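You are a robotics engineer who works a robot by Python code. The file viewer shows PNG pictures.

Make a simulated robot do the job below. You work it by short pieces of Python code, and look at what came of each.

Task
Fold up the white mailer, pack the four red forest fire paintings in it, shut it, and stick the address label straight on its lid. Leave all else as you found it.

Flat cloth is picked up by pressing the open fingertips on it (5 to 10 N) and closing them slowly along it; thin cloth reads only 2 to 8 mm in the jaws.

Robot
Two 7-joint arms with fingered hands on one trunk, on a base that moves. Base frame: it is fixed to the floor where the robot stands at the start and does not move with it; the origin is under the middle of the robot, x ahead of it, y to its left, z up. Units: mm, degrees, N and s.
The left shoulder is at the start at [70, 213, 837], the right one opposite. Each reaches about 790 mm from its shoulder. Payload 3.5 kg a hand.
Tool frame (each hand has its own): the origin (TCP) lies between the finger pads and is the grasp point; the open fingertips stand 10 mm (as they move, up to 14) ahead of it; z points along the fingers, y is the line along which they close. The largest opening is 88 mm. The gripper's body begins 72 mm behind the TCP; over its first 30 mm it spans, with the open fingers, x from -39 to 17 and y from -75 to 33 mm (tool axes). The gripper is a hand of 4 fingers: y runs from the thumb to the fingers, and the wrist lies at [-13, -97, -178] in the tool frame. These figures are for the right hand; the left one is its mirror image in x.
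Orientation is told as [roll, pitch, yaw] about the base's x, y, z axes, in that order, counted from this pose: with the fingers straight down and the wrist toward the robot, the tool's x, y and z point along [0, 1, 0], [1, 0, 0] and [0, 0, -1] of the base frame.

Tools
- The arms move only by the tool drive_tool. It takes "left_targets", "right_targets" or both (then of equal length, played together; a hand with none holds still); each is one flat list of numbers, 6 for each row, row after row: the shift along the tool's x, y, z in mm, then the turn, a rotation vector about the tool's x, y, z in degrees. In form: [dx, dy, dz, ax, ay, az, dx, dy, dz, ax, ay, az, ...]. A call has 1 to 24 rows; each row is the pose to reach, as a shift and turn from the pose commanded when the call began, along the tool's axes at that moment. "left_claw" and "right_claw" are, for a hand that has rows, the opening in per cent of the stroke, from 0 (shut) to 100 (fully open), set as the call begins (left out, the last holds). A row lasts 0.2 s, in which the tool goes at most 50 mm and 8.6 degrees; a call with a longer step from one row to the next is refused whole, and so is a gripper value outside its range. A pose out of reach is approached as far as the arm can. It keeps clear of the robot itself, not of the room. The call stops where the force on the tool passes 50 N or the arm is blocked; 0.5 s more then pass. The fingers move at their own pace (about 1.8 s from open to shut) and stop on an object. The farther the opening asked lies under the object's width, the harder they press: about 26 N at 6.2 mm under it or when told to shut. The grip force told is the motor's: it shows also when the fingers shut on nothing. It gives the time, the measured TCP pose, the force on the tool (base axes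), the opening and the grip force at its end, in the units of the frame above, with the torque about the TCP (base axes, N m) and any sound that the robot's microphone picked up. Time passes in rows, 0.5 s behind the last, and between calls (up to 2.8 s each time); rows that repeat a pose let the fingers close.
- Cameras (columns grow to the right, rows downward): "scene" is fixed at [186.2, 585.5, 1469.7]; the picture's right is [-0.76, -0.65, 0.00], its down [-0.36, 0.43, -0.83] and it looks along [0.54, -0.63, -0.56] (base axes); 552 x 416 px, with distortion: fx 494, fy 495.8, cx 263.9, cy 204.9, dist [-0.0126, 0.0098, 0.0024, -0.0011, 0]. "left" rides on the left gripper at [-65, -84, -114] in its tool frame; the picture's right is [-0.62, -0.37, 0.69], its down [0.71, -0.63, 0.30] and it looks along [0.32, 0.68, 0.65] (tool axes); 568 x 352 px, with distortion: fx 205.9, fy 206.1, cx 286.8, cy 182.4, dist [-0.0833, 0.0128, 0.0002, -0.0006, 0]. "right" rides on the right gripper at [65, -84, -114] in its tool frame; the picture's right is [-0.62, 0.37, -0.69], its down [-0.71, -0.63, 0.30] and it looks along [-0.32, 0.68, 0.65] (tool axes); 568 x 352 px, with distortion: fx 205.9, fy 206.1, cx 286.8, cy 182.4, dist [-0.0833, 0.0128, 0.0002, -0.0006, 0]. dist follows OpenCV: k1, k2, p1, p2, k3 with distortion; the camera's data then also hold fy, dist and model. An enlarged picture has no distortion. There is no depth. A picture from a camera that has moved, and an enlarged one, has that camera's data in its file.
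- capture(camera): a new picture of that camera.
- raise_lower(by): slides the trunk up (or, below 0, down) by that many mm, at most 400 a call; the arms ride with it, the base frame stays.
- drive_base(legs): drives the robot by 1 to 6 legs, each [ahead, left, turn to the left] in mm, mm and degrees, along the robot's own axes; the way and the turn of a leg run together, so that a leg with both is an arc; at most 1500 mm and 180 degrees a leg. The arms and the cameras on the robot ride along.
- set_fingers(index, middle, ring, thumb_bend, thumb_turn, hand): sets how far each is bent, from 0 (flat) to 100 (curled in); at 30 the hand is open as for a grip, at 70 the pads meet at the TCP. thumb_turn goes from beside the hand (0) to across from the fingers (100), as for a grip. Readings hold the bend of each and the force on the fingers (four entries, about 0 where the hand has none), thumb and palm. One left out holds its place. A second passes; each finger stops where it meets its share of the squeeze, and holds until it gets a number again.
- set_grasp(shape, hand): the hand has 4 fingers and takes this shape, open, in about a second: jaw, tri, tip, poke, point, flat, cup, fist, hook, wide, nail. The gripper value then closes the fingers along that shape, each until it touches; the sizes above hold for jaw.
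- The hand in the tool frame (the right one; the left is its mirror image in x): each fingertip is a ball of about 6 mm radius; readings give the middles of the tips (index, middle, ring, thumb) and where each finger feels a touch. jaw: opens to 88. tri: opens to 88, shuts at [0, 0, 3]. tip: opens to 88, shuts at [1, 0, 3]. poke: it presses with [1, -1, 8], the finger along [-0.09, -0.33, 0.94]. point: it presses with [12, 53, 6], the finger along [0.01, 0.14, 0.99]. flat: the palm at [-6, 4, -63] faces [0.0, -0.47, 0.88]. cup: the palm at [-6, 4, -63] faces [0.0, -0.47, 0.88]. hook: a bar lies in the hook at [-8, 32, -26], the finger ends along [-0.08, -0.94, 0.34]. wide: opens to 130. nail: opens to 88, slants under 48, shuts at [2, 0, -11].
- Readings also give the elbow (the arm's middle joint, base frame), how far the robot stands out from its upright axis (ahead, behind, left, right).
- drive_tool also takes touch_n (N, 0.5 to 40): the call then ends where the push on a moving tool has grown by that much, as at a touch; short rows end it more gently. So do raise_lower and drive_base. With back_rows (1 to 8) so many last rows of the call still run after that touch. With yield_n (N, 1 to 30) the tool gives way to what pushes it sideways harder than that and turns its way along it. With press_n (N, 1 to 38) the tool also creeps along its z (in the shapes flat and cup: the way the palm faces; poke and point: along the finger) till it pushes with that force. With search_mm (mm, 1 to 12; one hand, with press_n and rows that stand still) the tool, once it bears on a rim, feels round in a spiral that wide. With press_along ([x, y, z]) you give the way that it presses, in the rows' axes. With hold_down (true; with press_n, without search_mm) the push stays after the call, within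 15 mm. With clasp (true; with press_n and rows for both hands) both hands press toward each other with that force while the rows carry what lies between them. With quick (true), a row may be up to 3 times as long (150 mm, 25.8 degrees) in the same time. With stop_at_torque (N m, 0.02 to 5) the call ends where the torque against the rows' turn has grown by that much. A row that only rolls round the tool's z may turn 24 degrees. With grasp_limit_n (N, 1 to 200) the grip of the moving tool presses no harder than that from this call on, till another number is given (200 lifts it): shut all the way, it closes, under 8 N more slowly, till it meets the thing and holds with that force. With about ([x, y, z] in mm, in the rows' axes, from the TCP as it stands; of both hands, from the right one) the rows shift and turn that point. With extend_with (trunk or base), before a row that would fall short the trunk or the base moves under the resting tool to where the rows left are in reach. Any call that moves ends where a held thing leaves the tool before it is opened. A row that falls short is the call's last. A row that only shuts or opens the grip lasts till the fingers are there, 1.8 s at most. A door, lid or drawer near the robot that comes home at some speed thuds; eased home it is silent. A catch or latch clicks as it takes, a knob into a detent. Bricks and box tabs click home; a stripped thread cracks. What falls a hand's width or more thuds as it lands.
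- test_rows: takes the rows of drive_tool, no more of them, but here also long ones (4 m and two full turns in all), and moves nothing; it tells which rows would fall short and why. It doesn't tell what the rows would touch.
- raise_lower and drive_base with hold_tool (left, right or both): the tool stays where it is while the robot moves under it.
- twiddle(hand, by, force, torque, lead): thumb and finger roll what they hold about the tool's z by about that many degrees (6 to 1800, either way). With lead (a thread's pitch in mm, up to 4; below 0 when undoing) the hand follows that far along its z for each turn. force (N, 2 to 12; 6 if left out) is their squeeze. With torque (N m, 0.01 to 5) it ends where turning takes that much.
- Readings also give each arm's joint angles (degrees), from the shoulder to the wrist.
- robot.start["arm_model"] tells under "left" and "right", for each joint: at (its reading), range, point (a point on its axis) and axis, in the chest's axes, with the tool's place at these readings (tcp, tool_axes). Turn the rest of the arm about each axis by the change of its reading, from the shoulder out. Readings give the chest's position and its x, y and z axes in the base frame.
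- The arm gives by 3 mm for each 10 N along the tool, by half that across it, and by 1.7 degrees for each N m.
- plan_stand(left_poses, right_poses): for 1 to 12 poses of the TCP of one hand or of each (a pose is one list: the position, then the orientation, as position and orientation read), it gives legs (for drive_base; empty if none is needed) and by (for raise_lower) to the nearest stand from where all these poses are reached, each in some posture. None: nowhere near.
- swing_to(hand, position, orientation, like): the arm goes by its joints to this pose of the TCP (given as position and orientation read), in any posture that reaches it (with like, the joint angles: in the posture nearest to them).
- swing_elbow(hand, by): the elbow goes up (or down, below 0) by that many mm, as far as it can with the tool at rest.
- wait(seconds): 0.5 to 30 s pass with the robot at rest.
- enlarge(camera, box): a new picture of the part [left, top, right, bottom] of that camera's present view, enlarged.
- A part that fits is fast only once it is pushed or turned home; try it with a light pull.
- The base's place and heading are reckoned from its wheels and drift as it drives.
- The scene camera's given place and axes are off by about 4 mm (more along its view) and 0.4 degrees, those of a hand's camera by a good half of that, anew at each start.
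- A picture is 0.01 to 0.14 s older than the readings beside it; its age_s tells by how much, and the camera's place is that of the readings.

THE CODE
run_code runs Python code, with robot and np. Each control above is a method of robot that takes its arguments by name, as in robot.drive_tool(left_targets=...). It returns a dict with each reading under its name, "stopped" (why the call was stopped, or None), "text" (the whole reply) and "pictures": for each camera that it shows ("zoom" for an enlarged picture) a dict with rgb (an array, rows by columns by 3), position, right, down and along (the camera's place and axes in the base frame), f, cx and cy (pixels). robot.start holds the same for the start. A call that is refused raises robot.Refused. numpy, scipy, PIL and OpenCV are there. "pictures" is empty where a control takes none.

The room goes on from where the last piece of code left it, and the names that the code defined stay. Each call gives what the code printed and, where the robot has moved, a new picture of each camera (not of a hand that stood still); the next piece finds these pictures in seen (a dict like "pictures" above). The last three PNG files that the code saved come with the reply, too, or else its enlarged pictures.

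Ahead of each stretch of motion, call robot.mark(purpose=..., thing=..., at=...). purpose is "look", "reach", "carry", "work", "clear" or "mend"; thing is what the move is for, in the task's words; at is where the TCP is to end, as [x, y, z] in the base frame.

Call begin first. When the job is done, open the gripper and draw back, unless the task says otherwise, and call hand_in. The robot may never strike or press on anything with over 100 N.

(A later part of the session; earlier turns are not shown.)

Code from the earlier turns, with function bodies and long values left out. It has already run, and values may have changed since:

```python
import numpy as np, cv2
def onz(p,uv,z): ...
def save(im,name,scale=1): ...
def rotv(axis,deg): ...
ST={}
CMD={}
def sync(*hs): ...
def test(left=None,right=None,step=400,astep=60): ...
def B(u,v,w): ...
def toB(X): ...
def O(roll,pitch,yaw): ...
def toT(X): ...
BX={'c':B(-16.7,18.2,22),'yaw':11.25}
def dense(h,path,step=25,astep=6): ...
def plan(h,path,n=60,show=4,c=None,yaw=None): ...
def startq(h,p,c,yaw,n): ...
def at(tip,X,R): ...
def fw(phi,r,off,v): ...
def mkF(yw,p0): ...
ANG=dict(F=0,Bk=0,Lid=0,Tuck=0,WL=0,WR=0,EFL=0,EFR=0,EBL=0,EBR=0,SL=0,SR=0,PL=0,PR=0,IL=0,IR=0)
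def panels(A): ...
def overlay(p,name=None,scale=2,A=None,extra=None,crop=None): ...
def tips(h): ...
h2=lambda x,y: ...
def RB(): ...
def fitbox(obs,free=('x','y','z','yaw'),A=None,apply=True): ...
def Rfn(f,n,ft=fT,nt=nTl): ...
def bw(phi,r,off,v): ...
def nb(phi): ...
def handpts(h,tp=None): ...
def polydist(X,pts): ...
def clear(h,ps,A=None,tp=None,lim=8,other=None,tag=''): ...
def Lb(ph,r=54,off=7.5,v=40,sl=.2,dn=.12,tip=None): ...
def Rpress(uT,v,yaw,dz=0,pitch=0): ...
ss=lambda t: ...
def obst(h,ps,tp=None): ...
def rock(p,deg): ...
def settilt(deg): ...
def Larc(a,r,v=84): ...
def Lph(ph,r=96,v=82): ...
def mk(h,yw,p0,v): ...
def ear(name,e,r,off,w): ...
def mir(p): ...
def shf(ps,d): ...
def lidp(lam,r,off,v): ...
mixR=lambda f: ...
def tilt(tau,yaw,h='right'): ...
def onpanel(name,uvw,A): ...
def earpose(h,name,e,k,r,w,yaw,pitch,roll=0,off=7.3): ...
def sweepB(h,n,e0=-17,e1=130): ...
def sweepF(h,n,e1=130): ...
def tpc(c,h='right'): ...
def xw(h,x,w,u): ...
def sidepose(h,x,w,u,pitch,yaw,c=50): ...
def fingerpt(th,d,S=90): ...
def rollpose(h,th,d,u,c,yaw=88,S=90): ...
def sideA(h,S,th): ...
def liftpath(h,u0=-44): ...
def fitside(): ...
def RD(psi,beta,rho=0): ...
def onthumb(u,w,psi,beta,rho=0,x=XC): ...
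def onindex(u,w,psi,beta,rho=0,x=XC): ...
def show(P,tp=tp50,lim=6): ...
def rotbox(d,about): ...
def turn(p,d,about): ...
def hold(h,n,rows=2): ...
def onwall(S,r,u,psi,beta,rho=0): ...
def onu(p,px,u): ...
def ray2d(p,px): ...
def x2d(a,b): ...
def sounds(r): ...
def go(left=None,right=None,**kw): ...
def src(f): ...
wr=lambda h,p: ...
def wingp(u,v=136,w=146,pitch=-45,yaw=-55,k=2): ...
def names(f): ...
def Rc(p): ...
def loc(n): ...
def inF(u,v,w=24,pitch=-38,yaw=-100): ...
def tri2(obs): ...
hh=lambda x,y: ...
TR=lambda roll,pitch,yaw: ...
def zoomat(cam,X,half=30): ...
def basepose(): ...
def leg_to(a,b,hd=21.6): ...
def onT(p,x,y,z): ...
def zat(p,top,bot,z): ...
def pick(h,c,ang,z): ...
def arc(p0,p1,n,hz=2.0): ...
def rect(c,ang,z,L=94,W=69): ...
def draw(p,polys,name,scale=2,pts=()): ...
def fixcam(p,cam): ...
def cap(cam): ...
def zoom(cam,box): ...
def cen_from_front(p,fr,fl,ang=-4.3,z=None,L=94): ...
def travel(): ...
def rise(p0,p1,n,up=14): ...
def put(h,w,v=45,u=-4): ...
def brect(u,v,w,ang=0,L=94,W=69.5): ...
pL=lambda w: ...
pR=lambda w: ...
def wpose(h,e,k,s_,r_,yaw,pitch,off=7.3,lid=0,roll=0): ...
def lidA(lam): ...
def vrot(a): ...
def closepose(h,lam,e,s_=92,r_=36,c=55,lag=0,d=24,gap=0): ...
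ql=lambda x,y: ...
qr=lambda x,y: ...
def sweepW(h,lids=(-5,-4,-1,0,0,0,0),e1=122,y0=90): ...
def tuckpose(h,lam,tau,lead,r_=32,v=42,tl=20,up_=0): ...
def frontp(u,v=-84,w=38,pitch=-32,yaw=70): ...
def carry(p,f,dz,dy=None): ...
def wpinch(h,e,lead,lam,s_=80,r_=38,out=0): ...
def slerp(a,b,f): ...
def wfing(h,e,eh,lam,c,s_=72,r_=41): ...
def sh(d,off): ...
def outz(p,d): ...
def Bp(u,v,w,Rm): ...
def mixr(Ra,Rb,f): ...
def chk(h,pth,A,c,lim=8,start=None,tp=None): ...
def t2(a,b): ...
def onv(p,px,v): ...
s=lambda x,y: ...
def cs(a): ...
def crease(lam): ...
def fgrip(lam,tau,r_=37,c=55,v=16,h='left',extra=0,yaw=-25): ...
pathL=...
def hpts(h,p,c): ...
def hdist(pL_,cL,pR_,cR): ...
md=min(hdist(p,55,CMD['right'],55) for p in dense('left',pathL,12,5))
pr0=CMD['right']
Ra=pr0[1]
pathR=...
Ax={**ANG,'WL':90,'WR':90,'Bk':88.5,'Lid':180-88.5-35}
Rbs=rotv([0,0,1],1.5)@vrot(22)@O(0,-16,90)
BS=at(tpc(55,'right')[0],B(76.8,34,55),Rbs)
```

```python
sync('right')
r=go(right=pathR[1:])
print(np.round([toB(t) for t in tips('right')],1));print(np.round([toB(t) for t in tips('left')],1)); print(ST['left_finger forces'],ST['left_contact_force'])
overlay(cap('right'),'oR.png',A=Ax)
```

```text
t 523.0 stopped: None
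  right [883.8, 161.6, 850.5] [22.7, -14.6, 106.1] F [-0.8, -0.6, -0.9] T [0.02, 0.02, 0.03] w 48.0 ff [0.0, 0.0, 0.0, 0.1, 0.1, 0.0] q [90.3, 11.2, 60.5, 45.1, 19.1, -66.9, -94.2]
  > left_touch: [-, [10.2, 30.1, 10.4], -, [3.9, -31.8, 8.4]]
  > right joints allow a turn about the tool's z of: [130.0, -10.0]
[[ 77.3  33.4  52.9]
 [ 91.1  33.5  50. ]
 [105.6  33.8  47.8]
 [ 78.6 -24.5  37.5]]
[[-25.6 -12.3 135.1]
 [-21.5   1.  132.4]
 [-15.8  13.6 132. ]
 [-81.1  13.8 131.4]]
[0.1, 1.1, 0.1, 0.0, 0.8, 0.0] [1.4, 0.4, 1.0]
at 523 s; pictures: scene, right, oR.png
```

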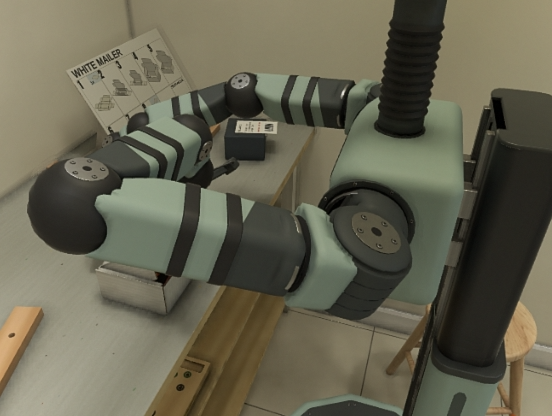

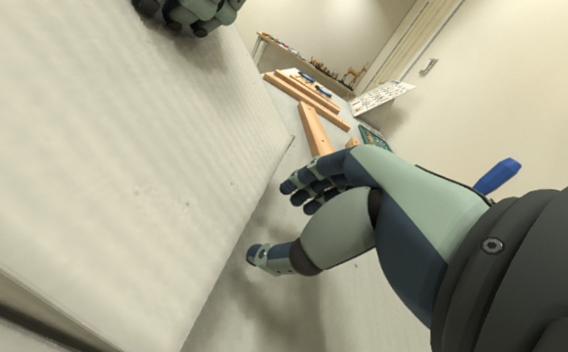

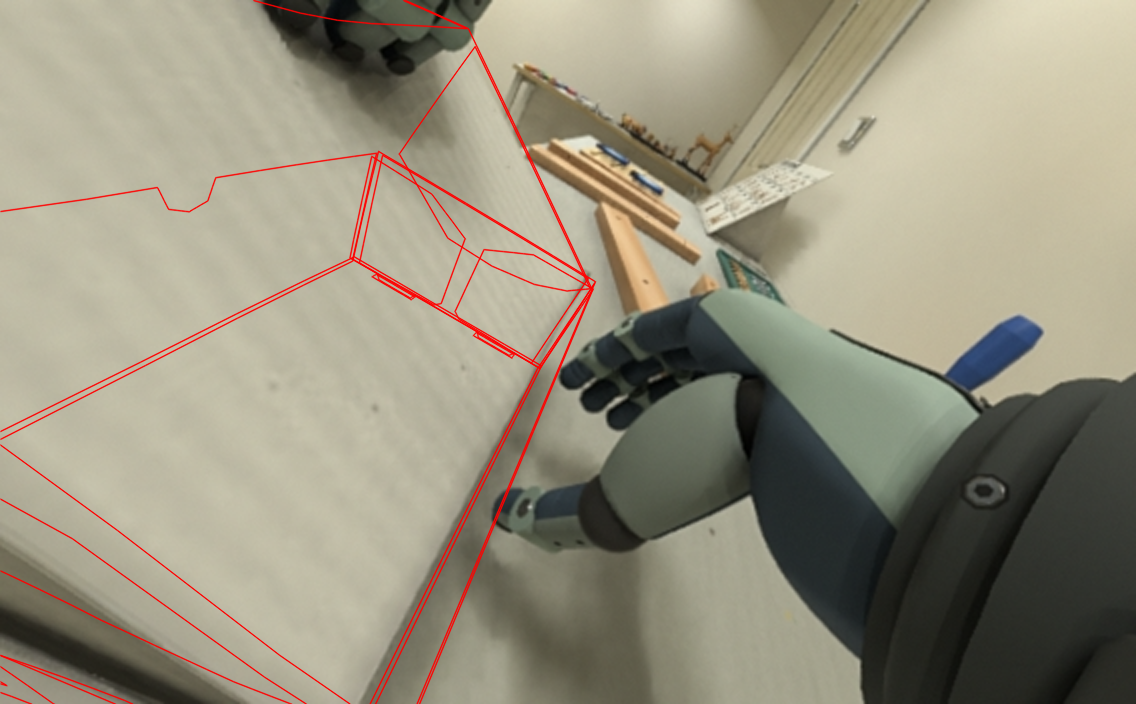

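```python
zr=zoom('right',[165,120,345,352]); save(zr['rgb'],'zr.png',2)
pr=cap('right'); pl=cap('left')
for n,px,w in(('hinge',(585,274),68),('hinge',(470,500),68),('hinge',(357,703),68),('bottom',(540,370),-2.6),('bottom',(385,703),-2.6)):
    print(n,toB(onz(pr,hh(*px),802.8+w)).round(1))
zl=zoom('left',[190,90,450,352]); overlay(zl,'zl.png',A=Ax)
print(toB(pr['position']),toB(pl['position']))
```

```text
hinge [ 60.7 106.3  68. ]
hinge [ 60.5 -51.4  68. ]
hinge [ 59.  -92.7  68. ]
bottom [ 67.9 106.2  -2.6]
bottom [ 69.7 -76.1  -2.6]
[  54.86906532 -108.75024127  149.5792187 ] [-148.74446419   -1.72829867  254.77380166]
at 523 s; pictures: zr.png, zl.png
```

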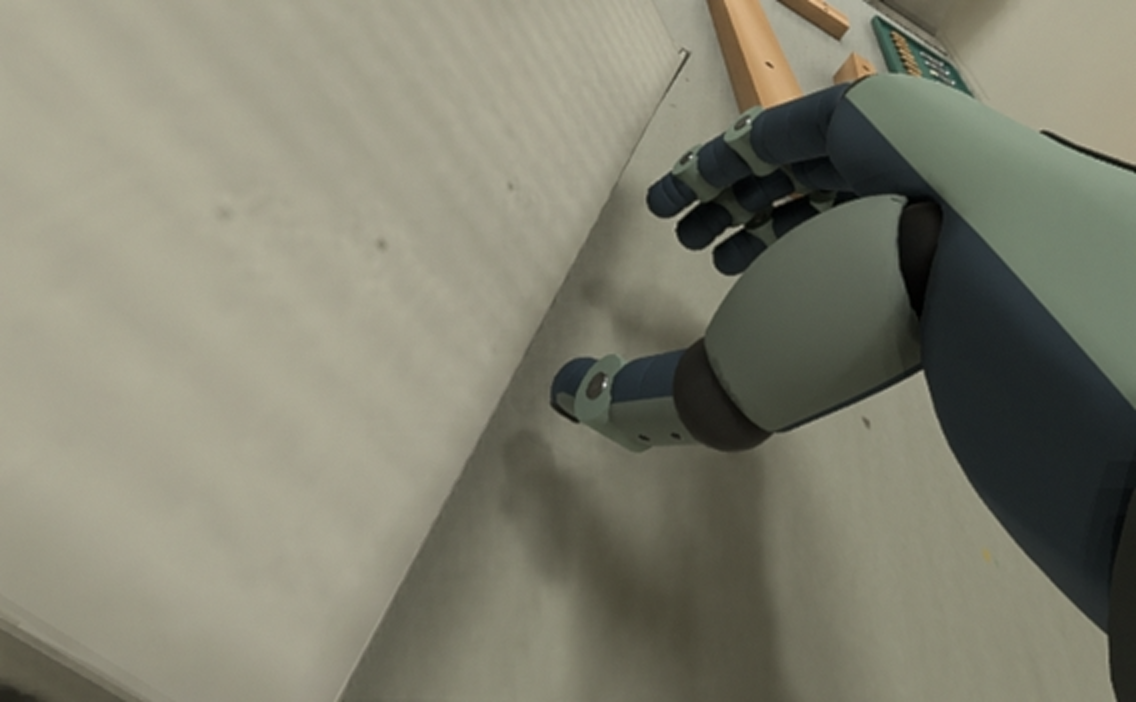

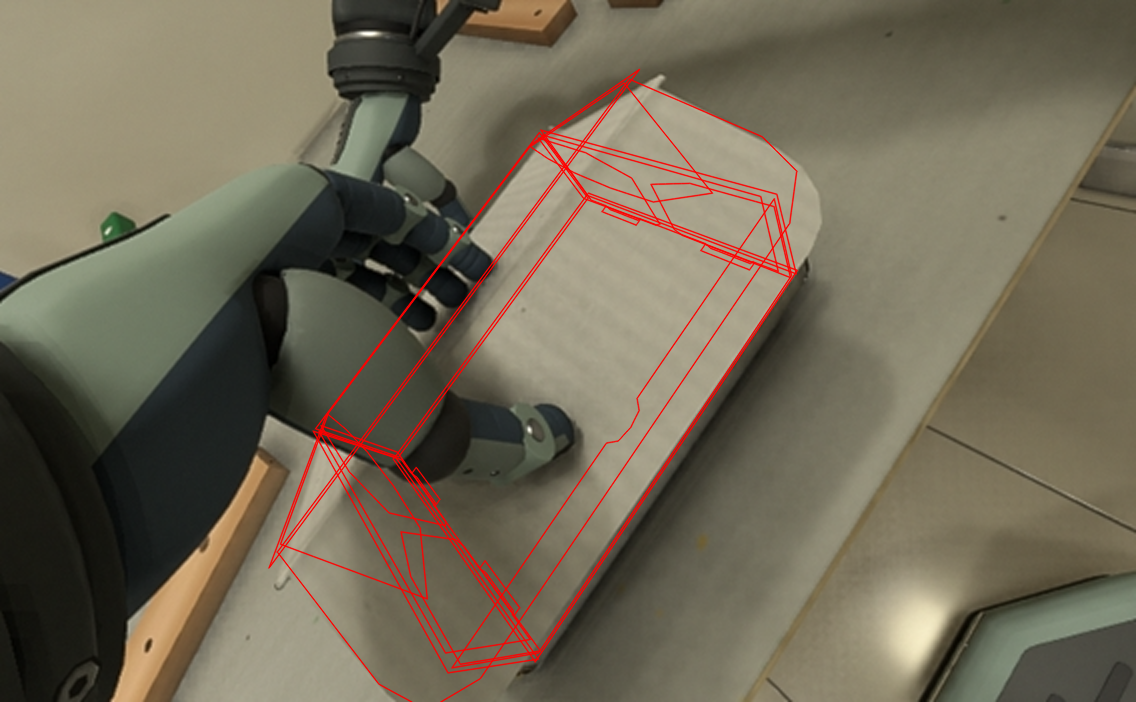

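```python
for n,px,v in(('crease R end',(661,77),-96.8),('crease L end',(279,587),96.8),('hinge R',(548,131),-100)):
    print(n,onv(zl,s(*px),v).round(1))
for n,px,w in(('front bot R',(806,282),-2.6),('front bot L',(527,676),-2.6),('crease R',(661,77),141),('crease L',(279,587),141),('flap tip',(700,450),111),('hinge R',(548,131),68)):
    print(n,toB(onz(zl,s(*px),802.8+w)).round(1))
z1=zoom('left',[385,170,445,215]); z2=zoom('left',[280,310,340,352])
overlay(z1,'z1.png',A=Ax,scale=1.5); overlay(z2,'z2.png',A=Ax,scale=1.5)
```

```text
crease R end [-45.7 -96.8 137.8]
crease L end [-44.8  96.8 139.1]
hinge R [  48.1 -100.    79.4]
front bot R [ -72.3 -104.4   -2.6]
front bot L [-66.8 115.3  -2.6]
crease R [-48.5 -94.2 141. ]
crease L [-46.5  95.2 141. ]
flap tip [-107.2   -6.5  111. ]
hinge R [  60.9 -106.4   68. ]
at 523 s; pictures: z1.png, z2.png
```

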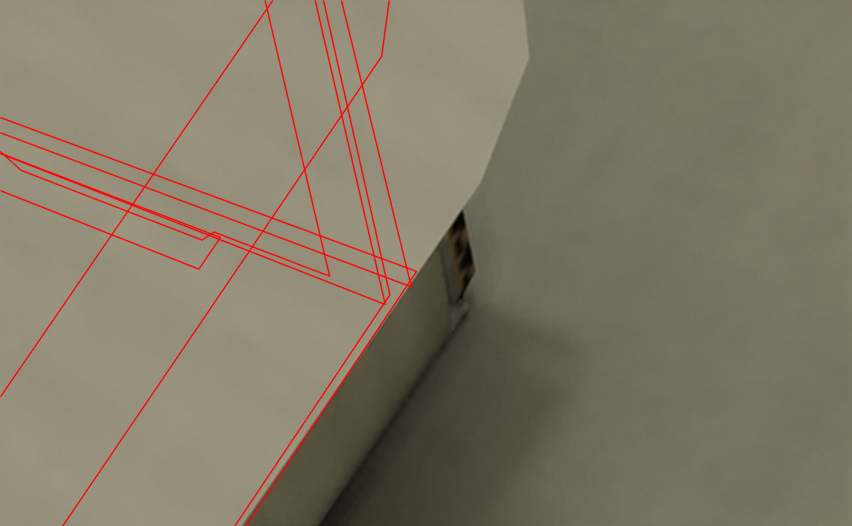

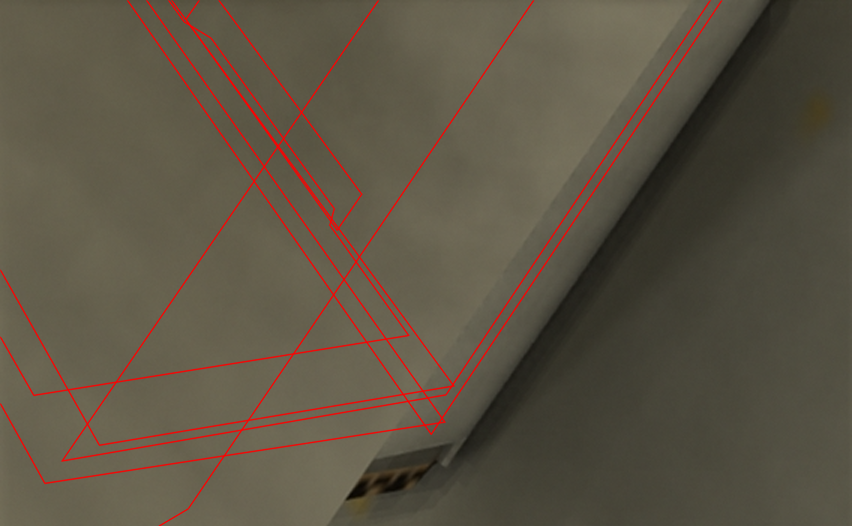

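```python
BX['c']=B(-3.5,0,0); BX['yaw']=BX['yaw']-0.5
H2=np.array([66.8,66.6]); LD=130.
ANG['Bk']=89.5; ANG['F']=86.5
print(np.round([toB(t) for t in tips('right')],1))
BS2=(CMD['right'][0]+RB()@np.array([-6.,0,0]),CMD['right'][1])
FS=((33,64),(32.5,76),(32,88),(31.5,100),(31,112))
PL=[fgrip(*x) for x in FS]
print(toB(CMD['left'][0]),[toB(p[0]).round(1).tolist() for p in PL])
robot.mark(purpose='work',thing='tuck flap of the white mailer',at=[float(x) for x in PL[-1][0]])
r=go(left=PL,right=[BS2]*len(PL),touch_n=14)
print(np.round([toB(t) for t in tips('left')],1))
Ax={**ANG,'Lid':lidA(31),'Tuck':110,'WL':90,'WR':90}
zl=zoom('left',[190,90,450,352]); overlay(zl,'zl.png',A=Ax); save(zl['rgb'],'zl0.png',2)
```

```text
[[ 80.6  34.1  52.9]
 [ 94.4  34.3  50. ]
 [108.8  34.7  47.8]
 [ 82.3 -23.8  37.5]]
[-47.17133279   3.66953541 134.8       ] [[-48.6, 5.9, 130.2], [-46.1, 6.7, 124.6], [-42.0, 7.3, 119.1], [-36.5, 7.5, 113.9], [-29.8, 7.4, 109.1]]
t 524.9 stopped: None
  left [773.2, 123.2, 912.8] [-13.5, -15.9, 2.3] F [-3.6, -0.8, 3.4] T [0.01, 0.08, 0.02] w 48.4 ff [0.1, 0.4, 0.0, 0.1, 4.6, 0.1] q [104.6, 31.8, 75.4, 134.7, 52.5, 46.2, -14.1]
  right [877.6, 161.2, 850.1] [22.7, -14.5, 106.0] F [2.4, 1.5, -0.2] T [-0.03, -0.04, -0.01] w 48.4 ff [1.6, 0.0, 0.1, 0.0, 0.7, 0.0] q [90.9, 12.8, 61.2, 48.6, 19.4, -64.8, -94.2]
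  > left_touch: [-, [9.7, 27.5, 7.9], -, [1.2, -29.0, 4.1]]
  > right_touch: [[8.1, 31.9, 8.1], -, -, [5.1, -31.7, 6.1]]
  > left joints allow a turn about the tool's z of: [0.0, 0.0]
  > right joints allow a turn about the tool's z of: [130.0, -20.0]
[[ -5.7  -8.  116.3]
 [ -1.5   5.3 113.4]
 [  3.8  18.  113.2]
 [-62.2  14.2  99.3]]
at 525 s; pictures: scene, right, left, zl.png, zl0.png
```

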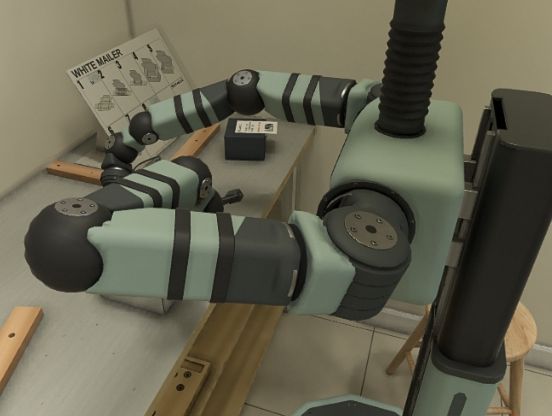

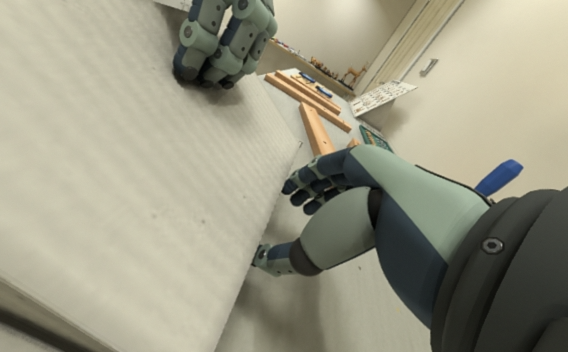

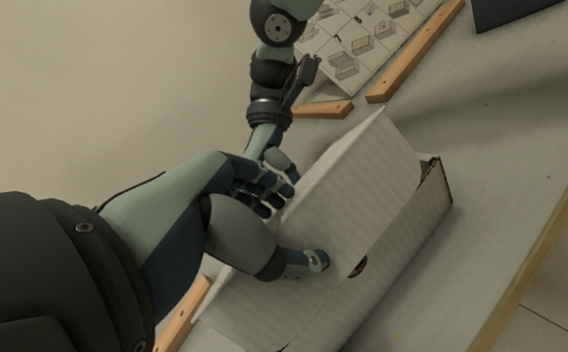

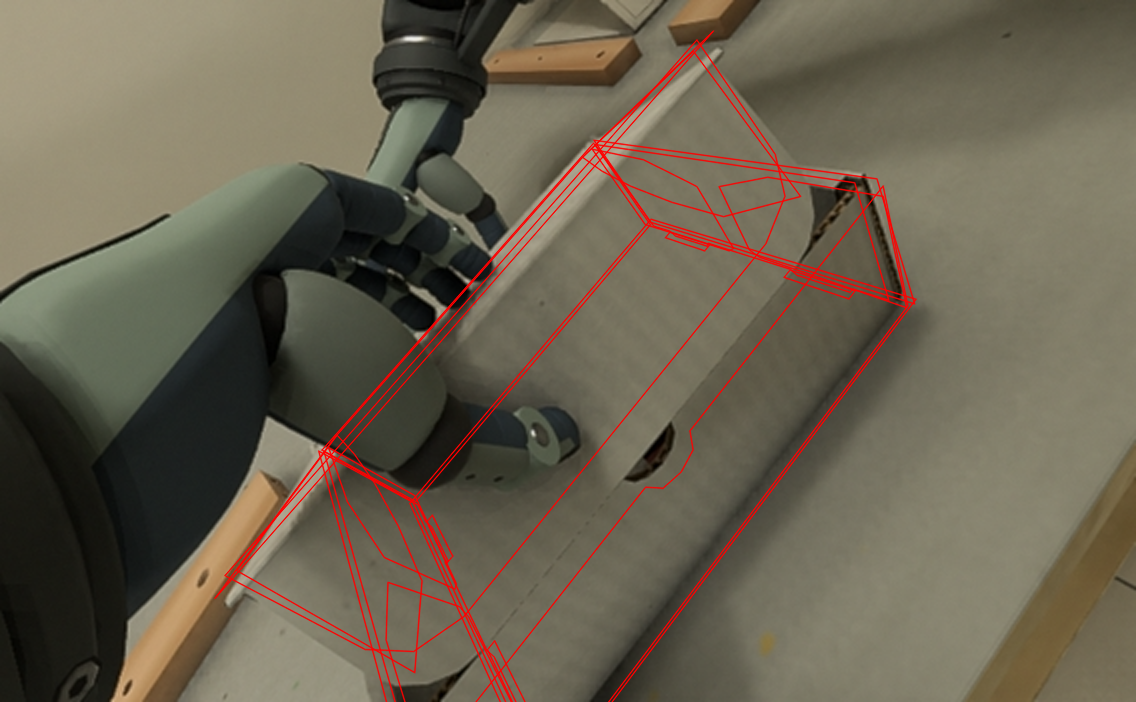

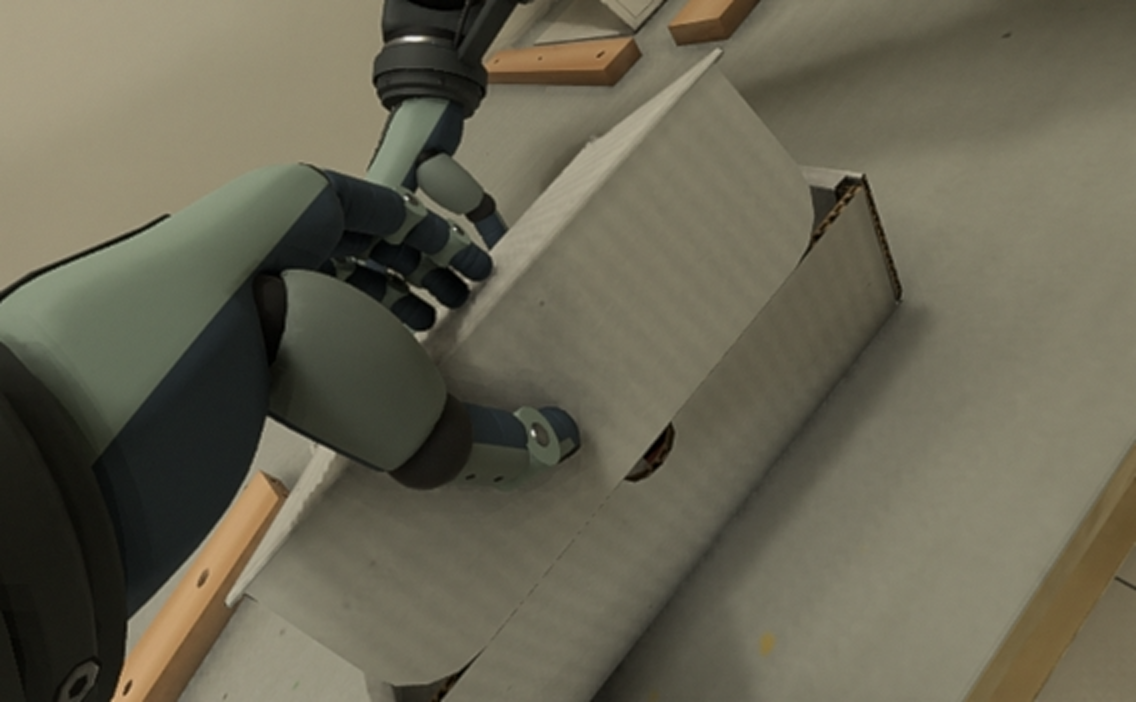

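```python
for n,px,v in(('crease R end',(720,50),-96.8),('crease L end',(228,603),96.8),('flap root R',(716,62),-92.5),('flap root L',(243,595),92.5),('flap side R',(793,162),-92.5),('tip R',(806,251),-72),('tip L',(470,660),72),('front top R',(864,177),-104.5),('front bot R',(900,300),-104.5),('notch R',(670,421),-10),('notch L',(624,480),10)):
    print(n,onv(zl,s(*px),v).round(1))
z1=zoom('left',[385,130,455,200]); z2=zoom('left',[330,245,380,290])
save(z1['rgb'],'z1.png',2); save(z2['rgb'],'z2.png',2)
zs=zoom('scene',[80,240,220,340]); save(zs['rgb'],'zs.png',2)
```

```text
crease R end [-43.6 -96.8 126.2]
crease L end [-44.4  96.8 129.1]
flap root R [-45.1 -92.5 125.6]
flap root L [-46.   92.5 128.5]
flap side R [-55.6 -92.5  86.8]
tip R [-67.7 -72.   73. ]
tip L [-68.7  72.   77.9]
front top R [ -65.3 -104.5   69.5]
front bot R [ -63.7 -104.5    1.1]
notch R [-57. -10.  56.]
notch L [-100.3   10.   124.9]
at 525 s; pictures: z1.png, z2.png, zs.png
```

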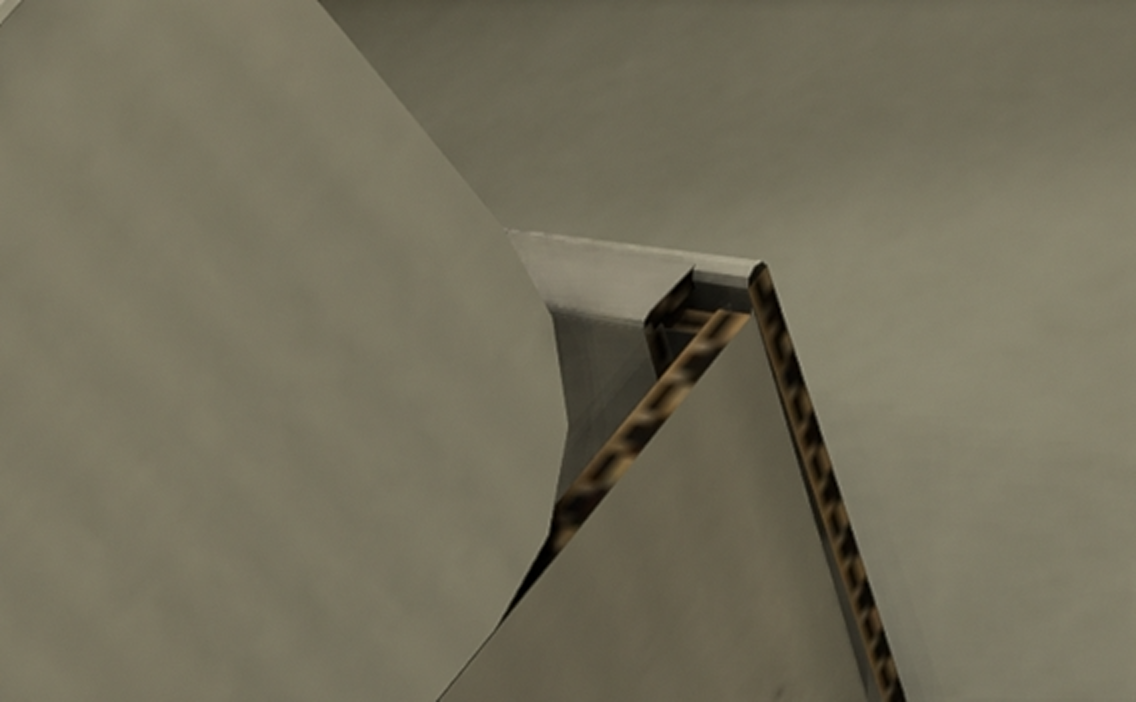

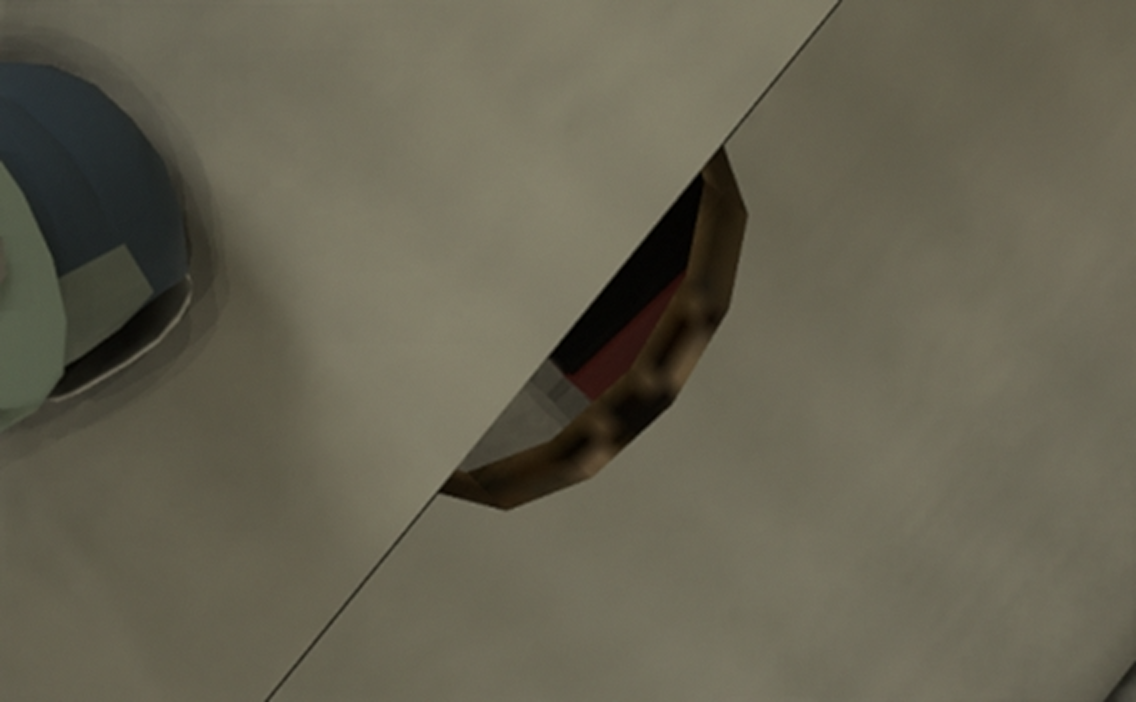

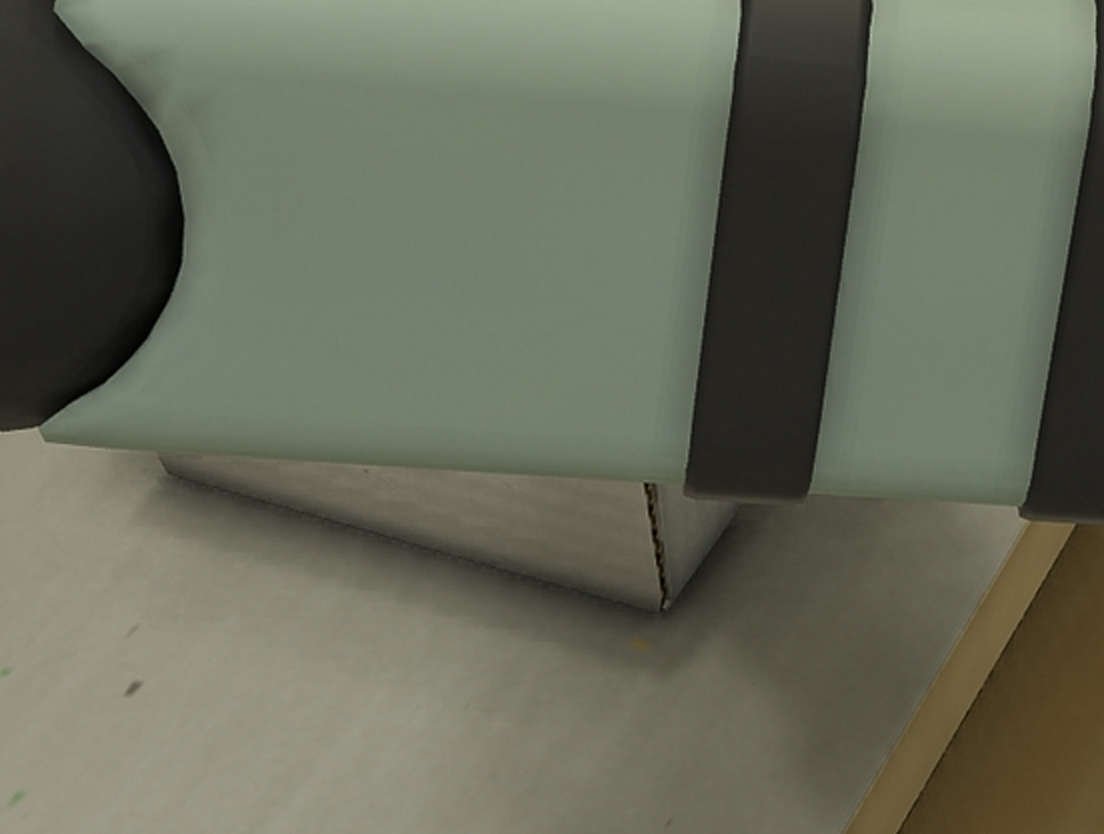

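```python
H2=np.array([70,66.6]); LD=128.5
PL=[fgrip(31.5,104,r_=33),fgrip(32.5,109,r_=33),fgrip(32,115,r_=33)]
NX=[fgrip(28,114,r_=33),fgrip(24,110,r_=33),fgrip(20,104,r_=33)]
print(toB(CMD['left'][0]).round(1),[toB(p[0]+p[1]@tpc(55,'left')[3]).round(1).tolist() for p in PL+NX])
t=test(left=PL+NX)
robot.mark(purpose='mend',thing='tuck flap of the white mailer',at=[float(x) for x in PL[-1][0]])
r=go(left=PL,touch_n=10)
print(np.round([toB(t) for t in tips('left')],1))
zl=zoom('left',[190,90,450,352]); save(zl['rgb'],'zl0.png',2)
```

```text
[-29.8   7.4 109.1] [[-56.7, 16.0, 104.6], [-53.5, 16.0, 105.3], [-50.5, 16.0, 102.9], [-53.3, 16.0, 94.5], [-57.3, 16.0, 86.5], [-61.8, 16.0, 78.5]]
every row is in reach
left fingertips at the last pose, as now bent (base frame): [[798.0, 116.0, 904.0], [799.0, 130.0, 902.0], [798.0, 144.0, 903.0], [739.0, 120.0, 880.0]]
t 526.0 stopped: None
  left [781.2, 124.7, 913.9] [-13.2, -10.0, 1.1] F [-4.5, -1.5, 3.9] T [0.01, 0.05, 0.04] w 49.3 ff [0.5, 1.8, 0.1, 0.1, 4.9, 0.0] q [106.6, 31.3, 76.6, 129.7, 53.2, 35.2, -15.4]
  > left_touch: [[-5.9, 27.2, 6.9], [11.7, 29.9, 9.1], -, [1.6, -27.9, 3.6]]
  > right_touch: [[8.4, 32.1, 8.6], -, -, [4.9, -30.8, 4.8]]
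  > left joints allow a turn about the tool's z of: [190.0, -220.0]
[[  2.5 -10.1 114.3]
 [  8.6   2.3 111.7]
 [ 12.2  15.9 111.3]
 [-53.4  14.4 103.8]]
at 526 s; pictures: scene, left, zl0.png
```

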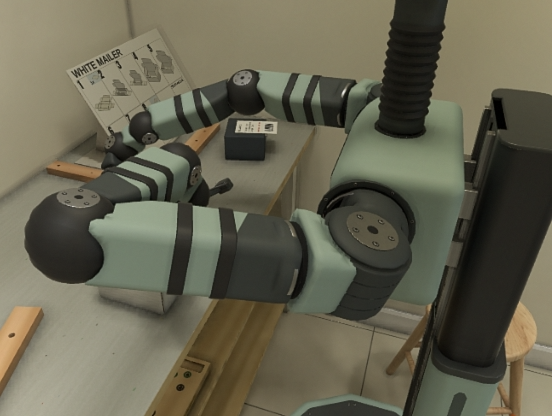

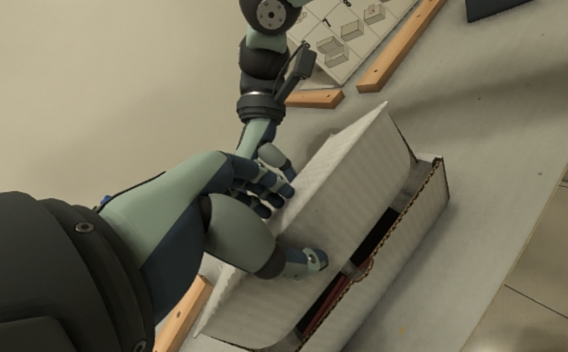

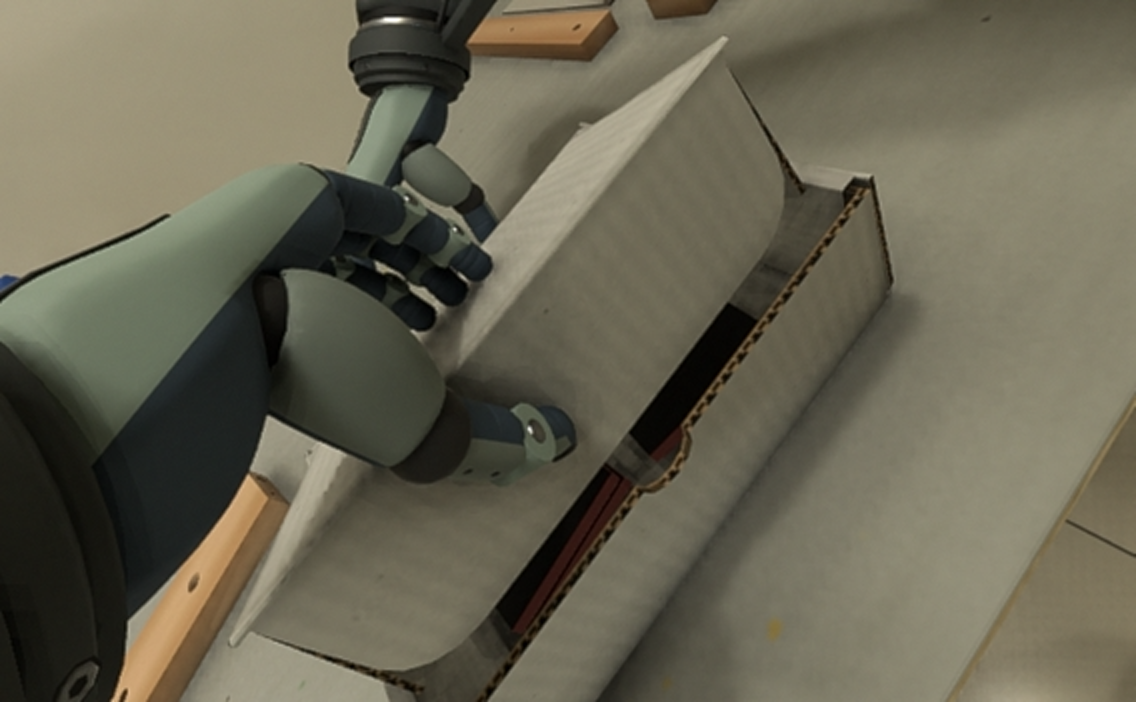

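```python
robot.mark(purpose='work',thing='tuck flap and lid of the white mailer',at=[float(x) for x in NX[-1][0]])
r=go(left=NX,touch_n=8)
print(np.round([toB(t) for t in tips('left')],1))
zl=zoom('left',[190,90,450,352]); save(zl['rgb'],'zl0.png',2)
```

```text
t 527.5 stopped: None
  left [770.5, 123.3, 894.4] [-9.1, -22.6, 0.2] F [-1.4, -0.5, 2.9] T [-0.01, -0.02, 0.05] w 49.9 ff [0.9, 1.2, 0.4, 0.1, 3.0, 0.1] q [99.1, 30.9, 72.3, 136.8, 47.8, 60.6, -22.5]
  > left_touch: [[-5.7, 25.7, 7.2], [13.3, 29.8, 10.2], [24.0, 23.9, 5.2], [1.2, -28.9, 3.9]]
  > right_touch: [[9.1, 31.8, 9.4], -, -, -]
  > left joints allow a turn about the tool's z of: [0.0, 0.0]
[[ -9.6  -7.4 101.4]
 [ -3.4   5.9  99.5]
 [ -2.   19.9  98.9]
 [-62.7  14.5  76.9]]
at 528 s; pictures: scene, left, zl0.png
```

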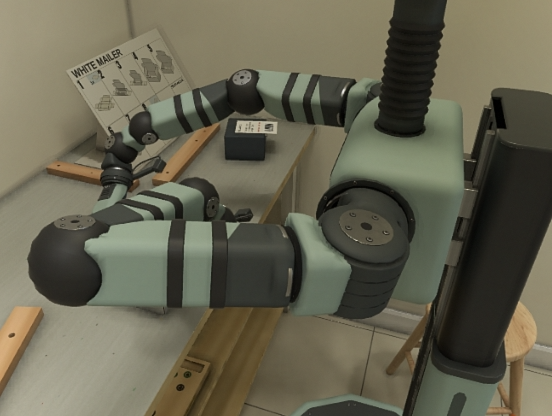

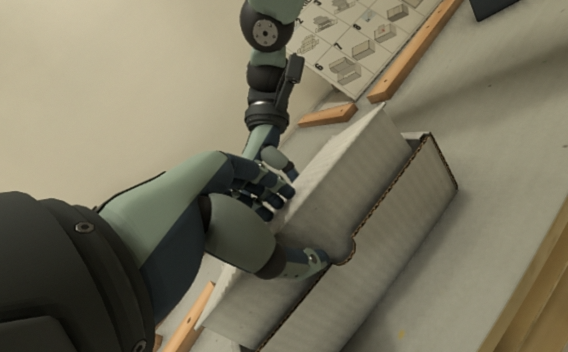

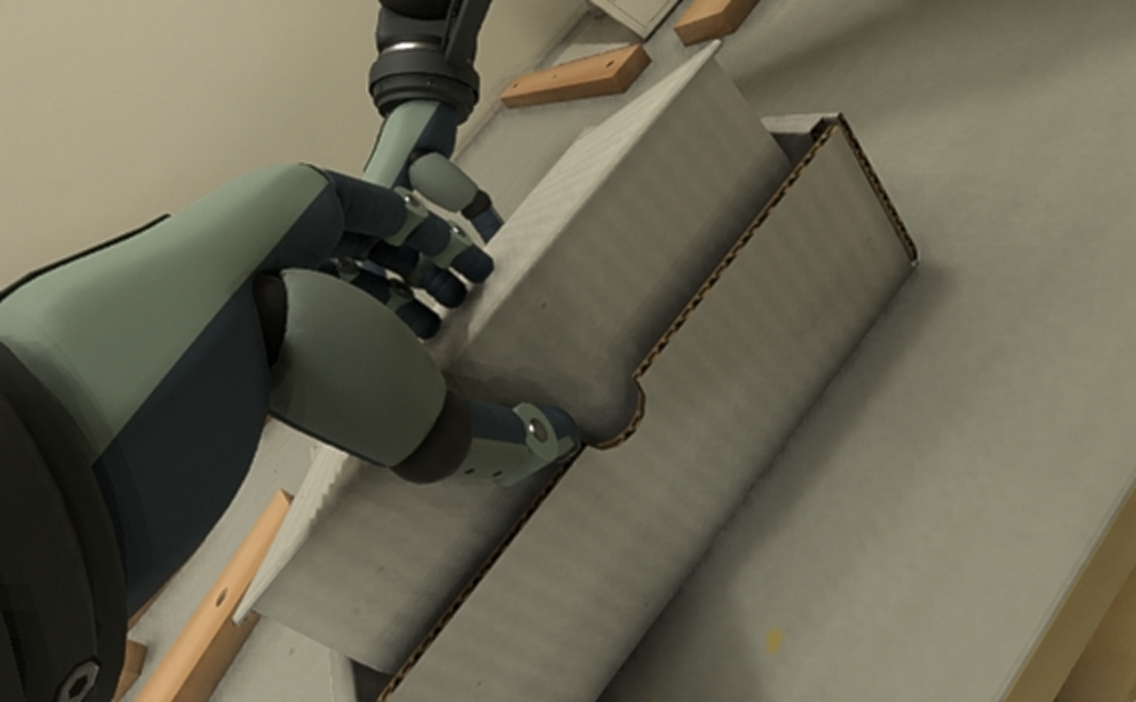

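```python
def lidpress(lam,rel,c,s_=82,v=6,yaw=-25,off=7.0):
    cl,sl=cs(lam); X=H2+s_*np.array([-cl,sl])+off*np.array([sl,cl])
    return at(tpc(c,'left')[1],B(X[0],v,X[1]),vrot(lam)@O(0,rel,yaw))
SQ=((20,-35,66,81),(19,-28,78,83),(16,-21,80,85),(12,-14,80,86),(8,-8,80,86),(4.5,-4,80,86))
PL=[lidpress(*x) for x in SQ]
for p,x in zip(PL,SQ): print(x,[toB(p[0]+p[1]@t).round(0).tolist() for t in tpc(x[2],'left')])
t=test(left=PL+[lidpress(0,-2,80,86)])
if 'every row' in t['text']:
    robot.mark(purpose='work',thing='lid of the white mailer',at=[float(x) for x in lidpress(0,-2,80,86)[0]])
    r=go(left=PL,left_claw=80)
    print(np.round([toB(t) for t in tips('left')],1))
    zl=zoom('left',[190,90,450,352]); save(zl['rgb'],'zl0.png',2)
```

```text
(20, -35, 66, 81) [[-10.0, -7.0, 103.0], [-4.0, 6.0, 101.0], [1.0, 19.0, 101.0], [-72.0, 22.0, 82.0]]
(19, -28, 78, 83) [[-12.0, -7.0, 102.0], [-6.0, 6.0, 100.0], [-2.0, 19.0, 101.0], [-85.0, 28.0, 87.0]]
(16, -21, 80, 85) [[-16.0, -7.0, 98.0], [-10.0, 6.0, 97.0], [-5.0, 19.0, 98.0], [-91.0, 30.0, 89.0]]
(12, -14, 80, 86) [[-19.0, -7.0, 93.0], [-13.0, 6.0, 91.0], [-8.0, 19.0, 93.0], [-94.0, 32.0, 88.0]]
(8, -8, 80, 86) [[-21.0, -7.0, 86.0], [-14.0, 6.0, 86.0], [-9.0, 19.0, 87.0], [-95.0, 32.0, 86.0]]
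(4.5, -4, 80, 86) [[-22.0, -7.0, 81.0], [-15.0, 6.0, 80.0], [-10.0, 18.0, 82.0], [-96.0, 32.0, 81.0]]
every row is in reach
left fingertips at the last pose, as now bent (base frame): [[773.0, 114.0, 875.0], [776.0, 128.0, 875.0], [774.0, 142.0, 878.0], [712.0, 123.0, 873.0]]
t 529.4 stopped: None
  left [744.5, 122.3, 887.7] [-1.9, 0.0, -4.6] F [-0.7, 0.2, 2.3] T [0.05, -0.12, -0.02] w 72.6 ff [0.1, 3.0, 0.0, 0.0, 0.1, 0.0] q [110.0, 21.8, 76.0, 129.7, 65.8, 26.2, -9.3]
  > left_touch: [-, [9.2, 44.4, 10.5], -, -]
  > left joints allow a turn about the tool's z of: [170.0, -80.0]
[[-24.6  -6.6  82.3]
 [-16.9   5.1  82.3]
 [-12.7  19.4  84.3]
 [-97.4  33.1  82. ]]
at 529 s; pictures: scene, left, zl0.png
```

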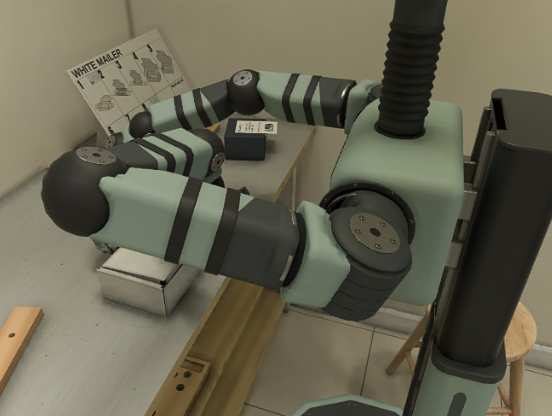

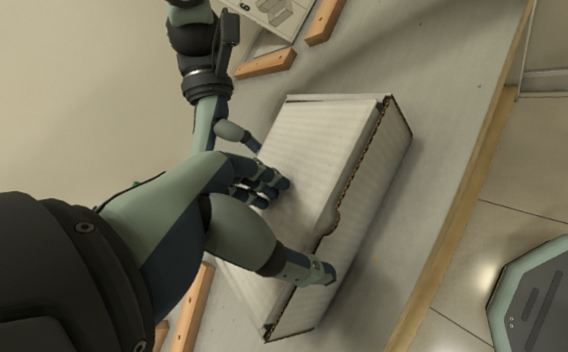

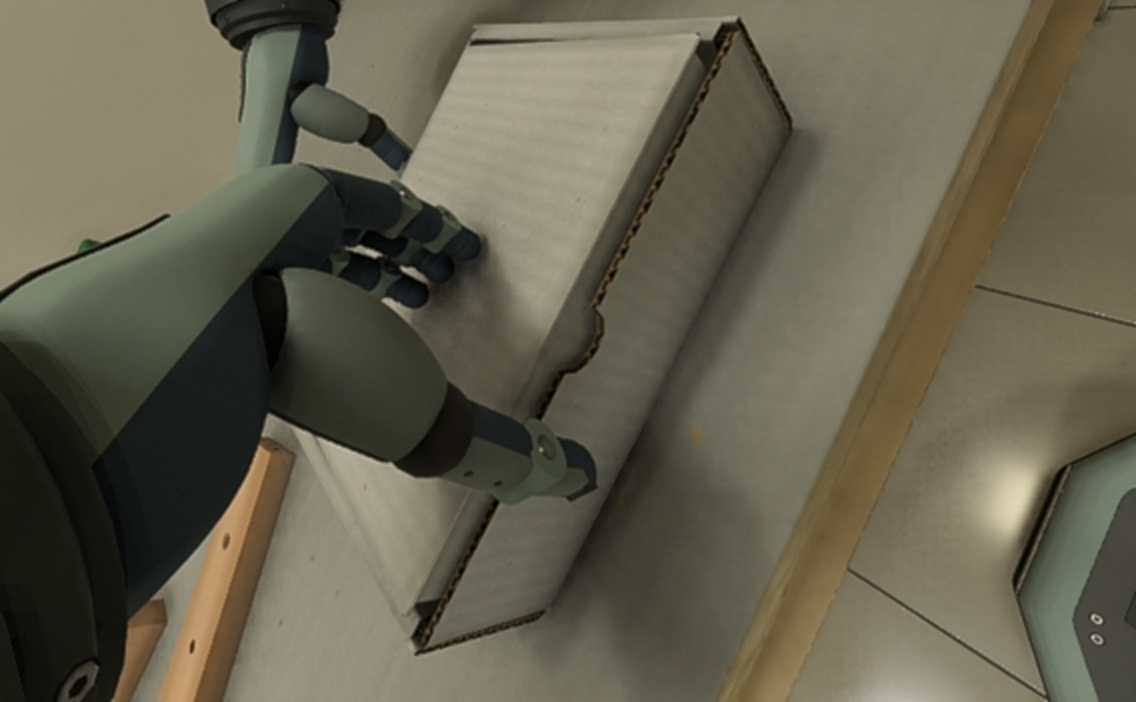

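```python
pe=lidpress(0.5,-2,80,86)
r=go(left=[lidpress(2,-3,80,86),pe,pe,pe,pe,pe,pe],press_n=10)
print(np.round([toB(t) for t in tips('left')],1))
zl=zoom('left',[190,70,450,352]); save(zl['rgb'],'zl0.png',2)
zs=zoom('scene',[80,225,220,330]); save(zs['rgb'],'zs.png',2)
```

```text
t 531.3 stopped: None
  left [746.3, 121.8, 877.1] [-0.4, -2.4, -4.6] F [0.9, 1.1, 8.8] T [0.06, -0.36, 0.06] w 72.1 ff [0.1, 8.5, 0.1, 0.0, 0.0, 0.0] q [109.1, 19.7, 74.0, 130.6, 66.5, 31.6, -7.1]
  > left_mean force: [0.58, 0.35, 6.77]
  > left_touch: [-, [10.3, 42.7, 9.0], -, -]
  > right_mean force: [-0.06, 0.15, -0.05]
  > left joints allow a turn about the tool's z of: [170.0, -80.0]
[[-23.   -7.7  73.3]
 [-16.3   5.2  72.9]
 [-11.2  18.3  76. ]
 [-95.8  32.   69.6]]
at 531 s; pictures: scene, left, zl0.png, zs.png
```

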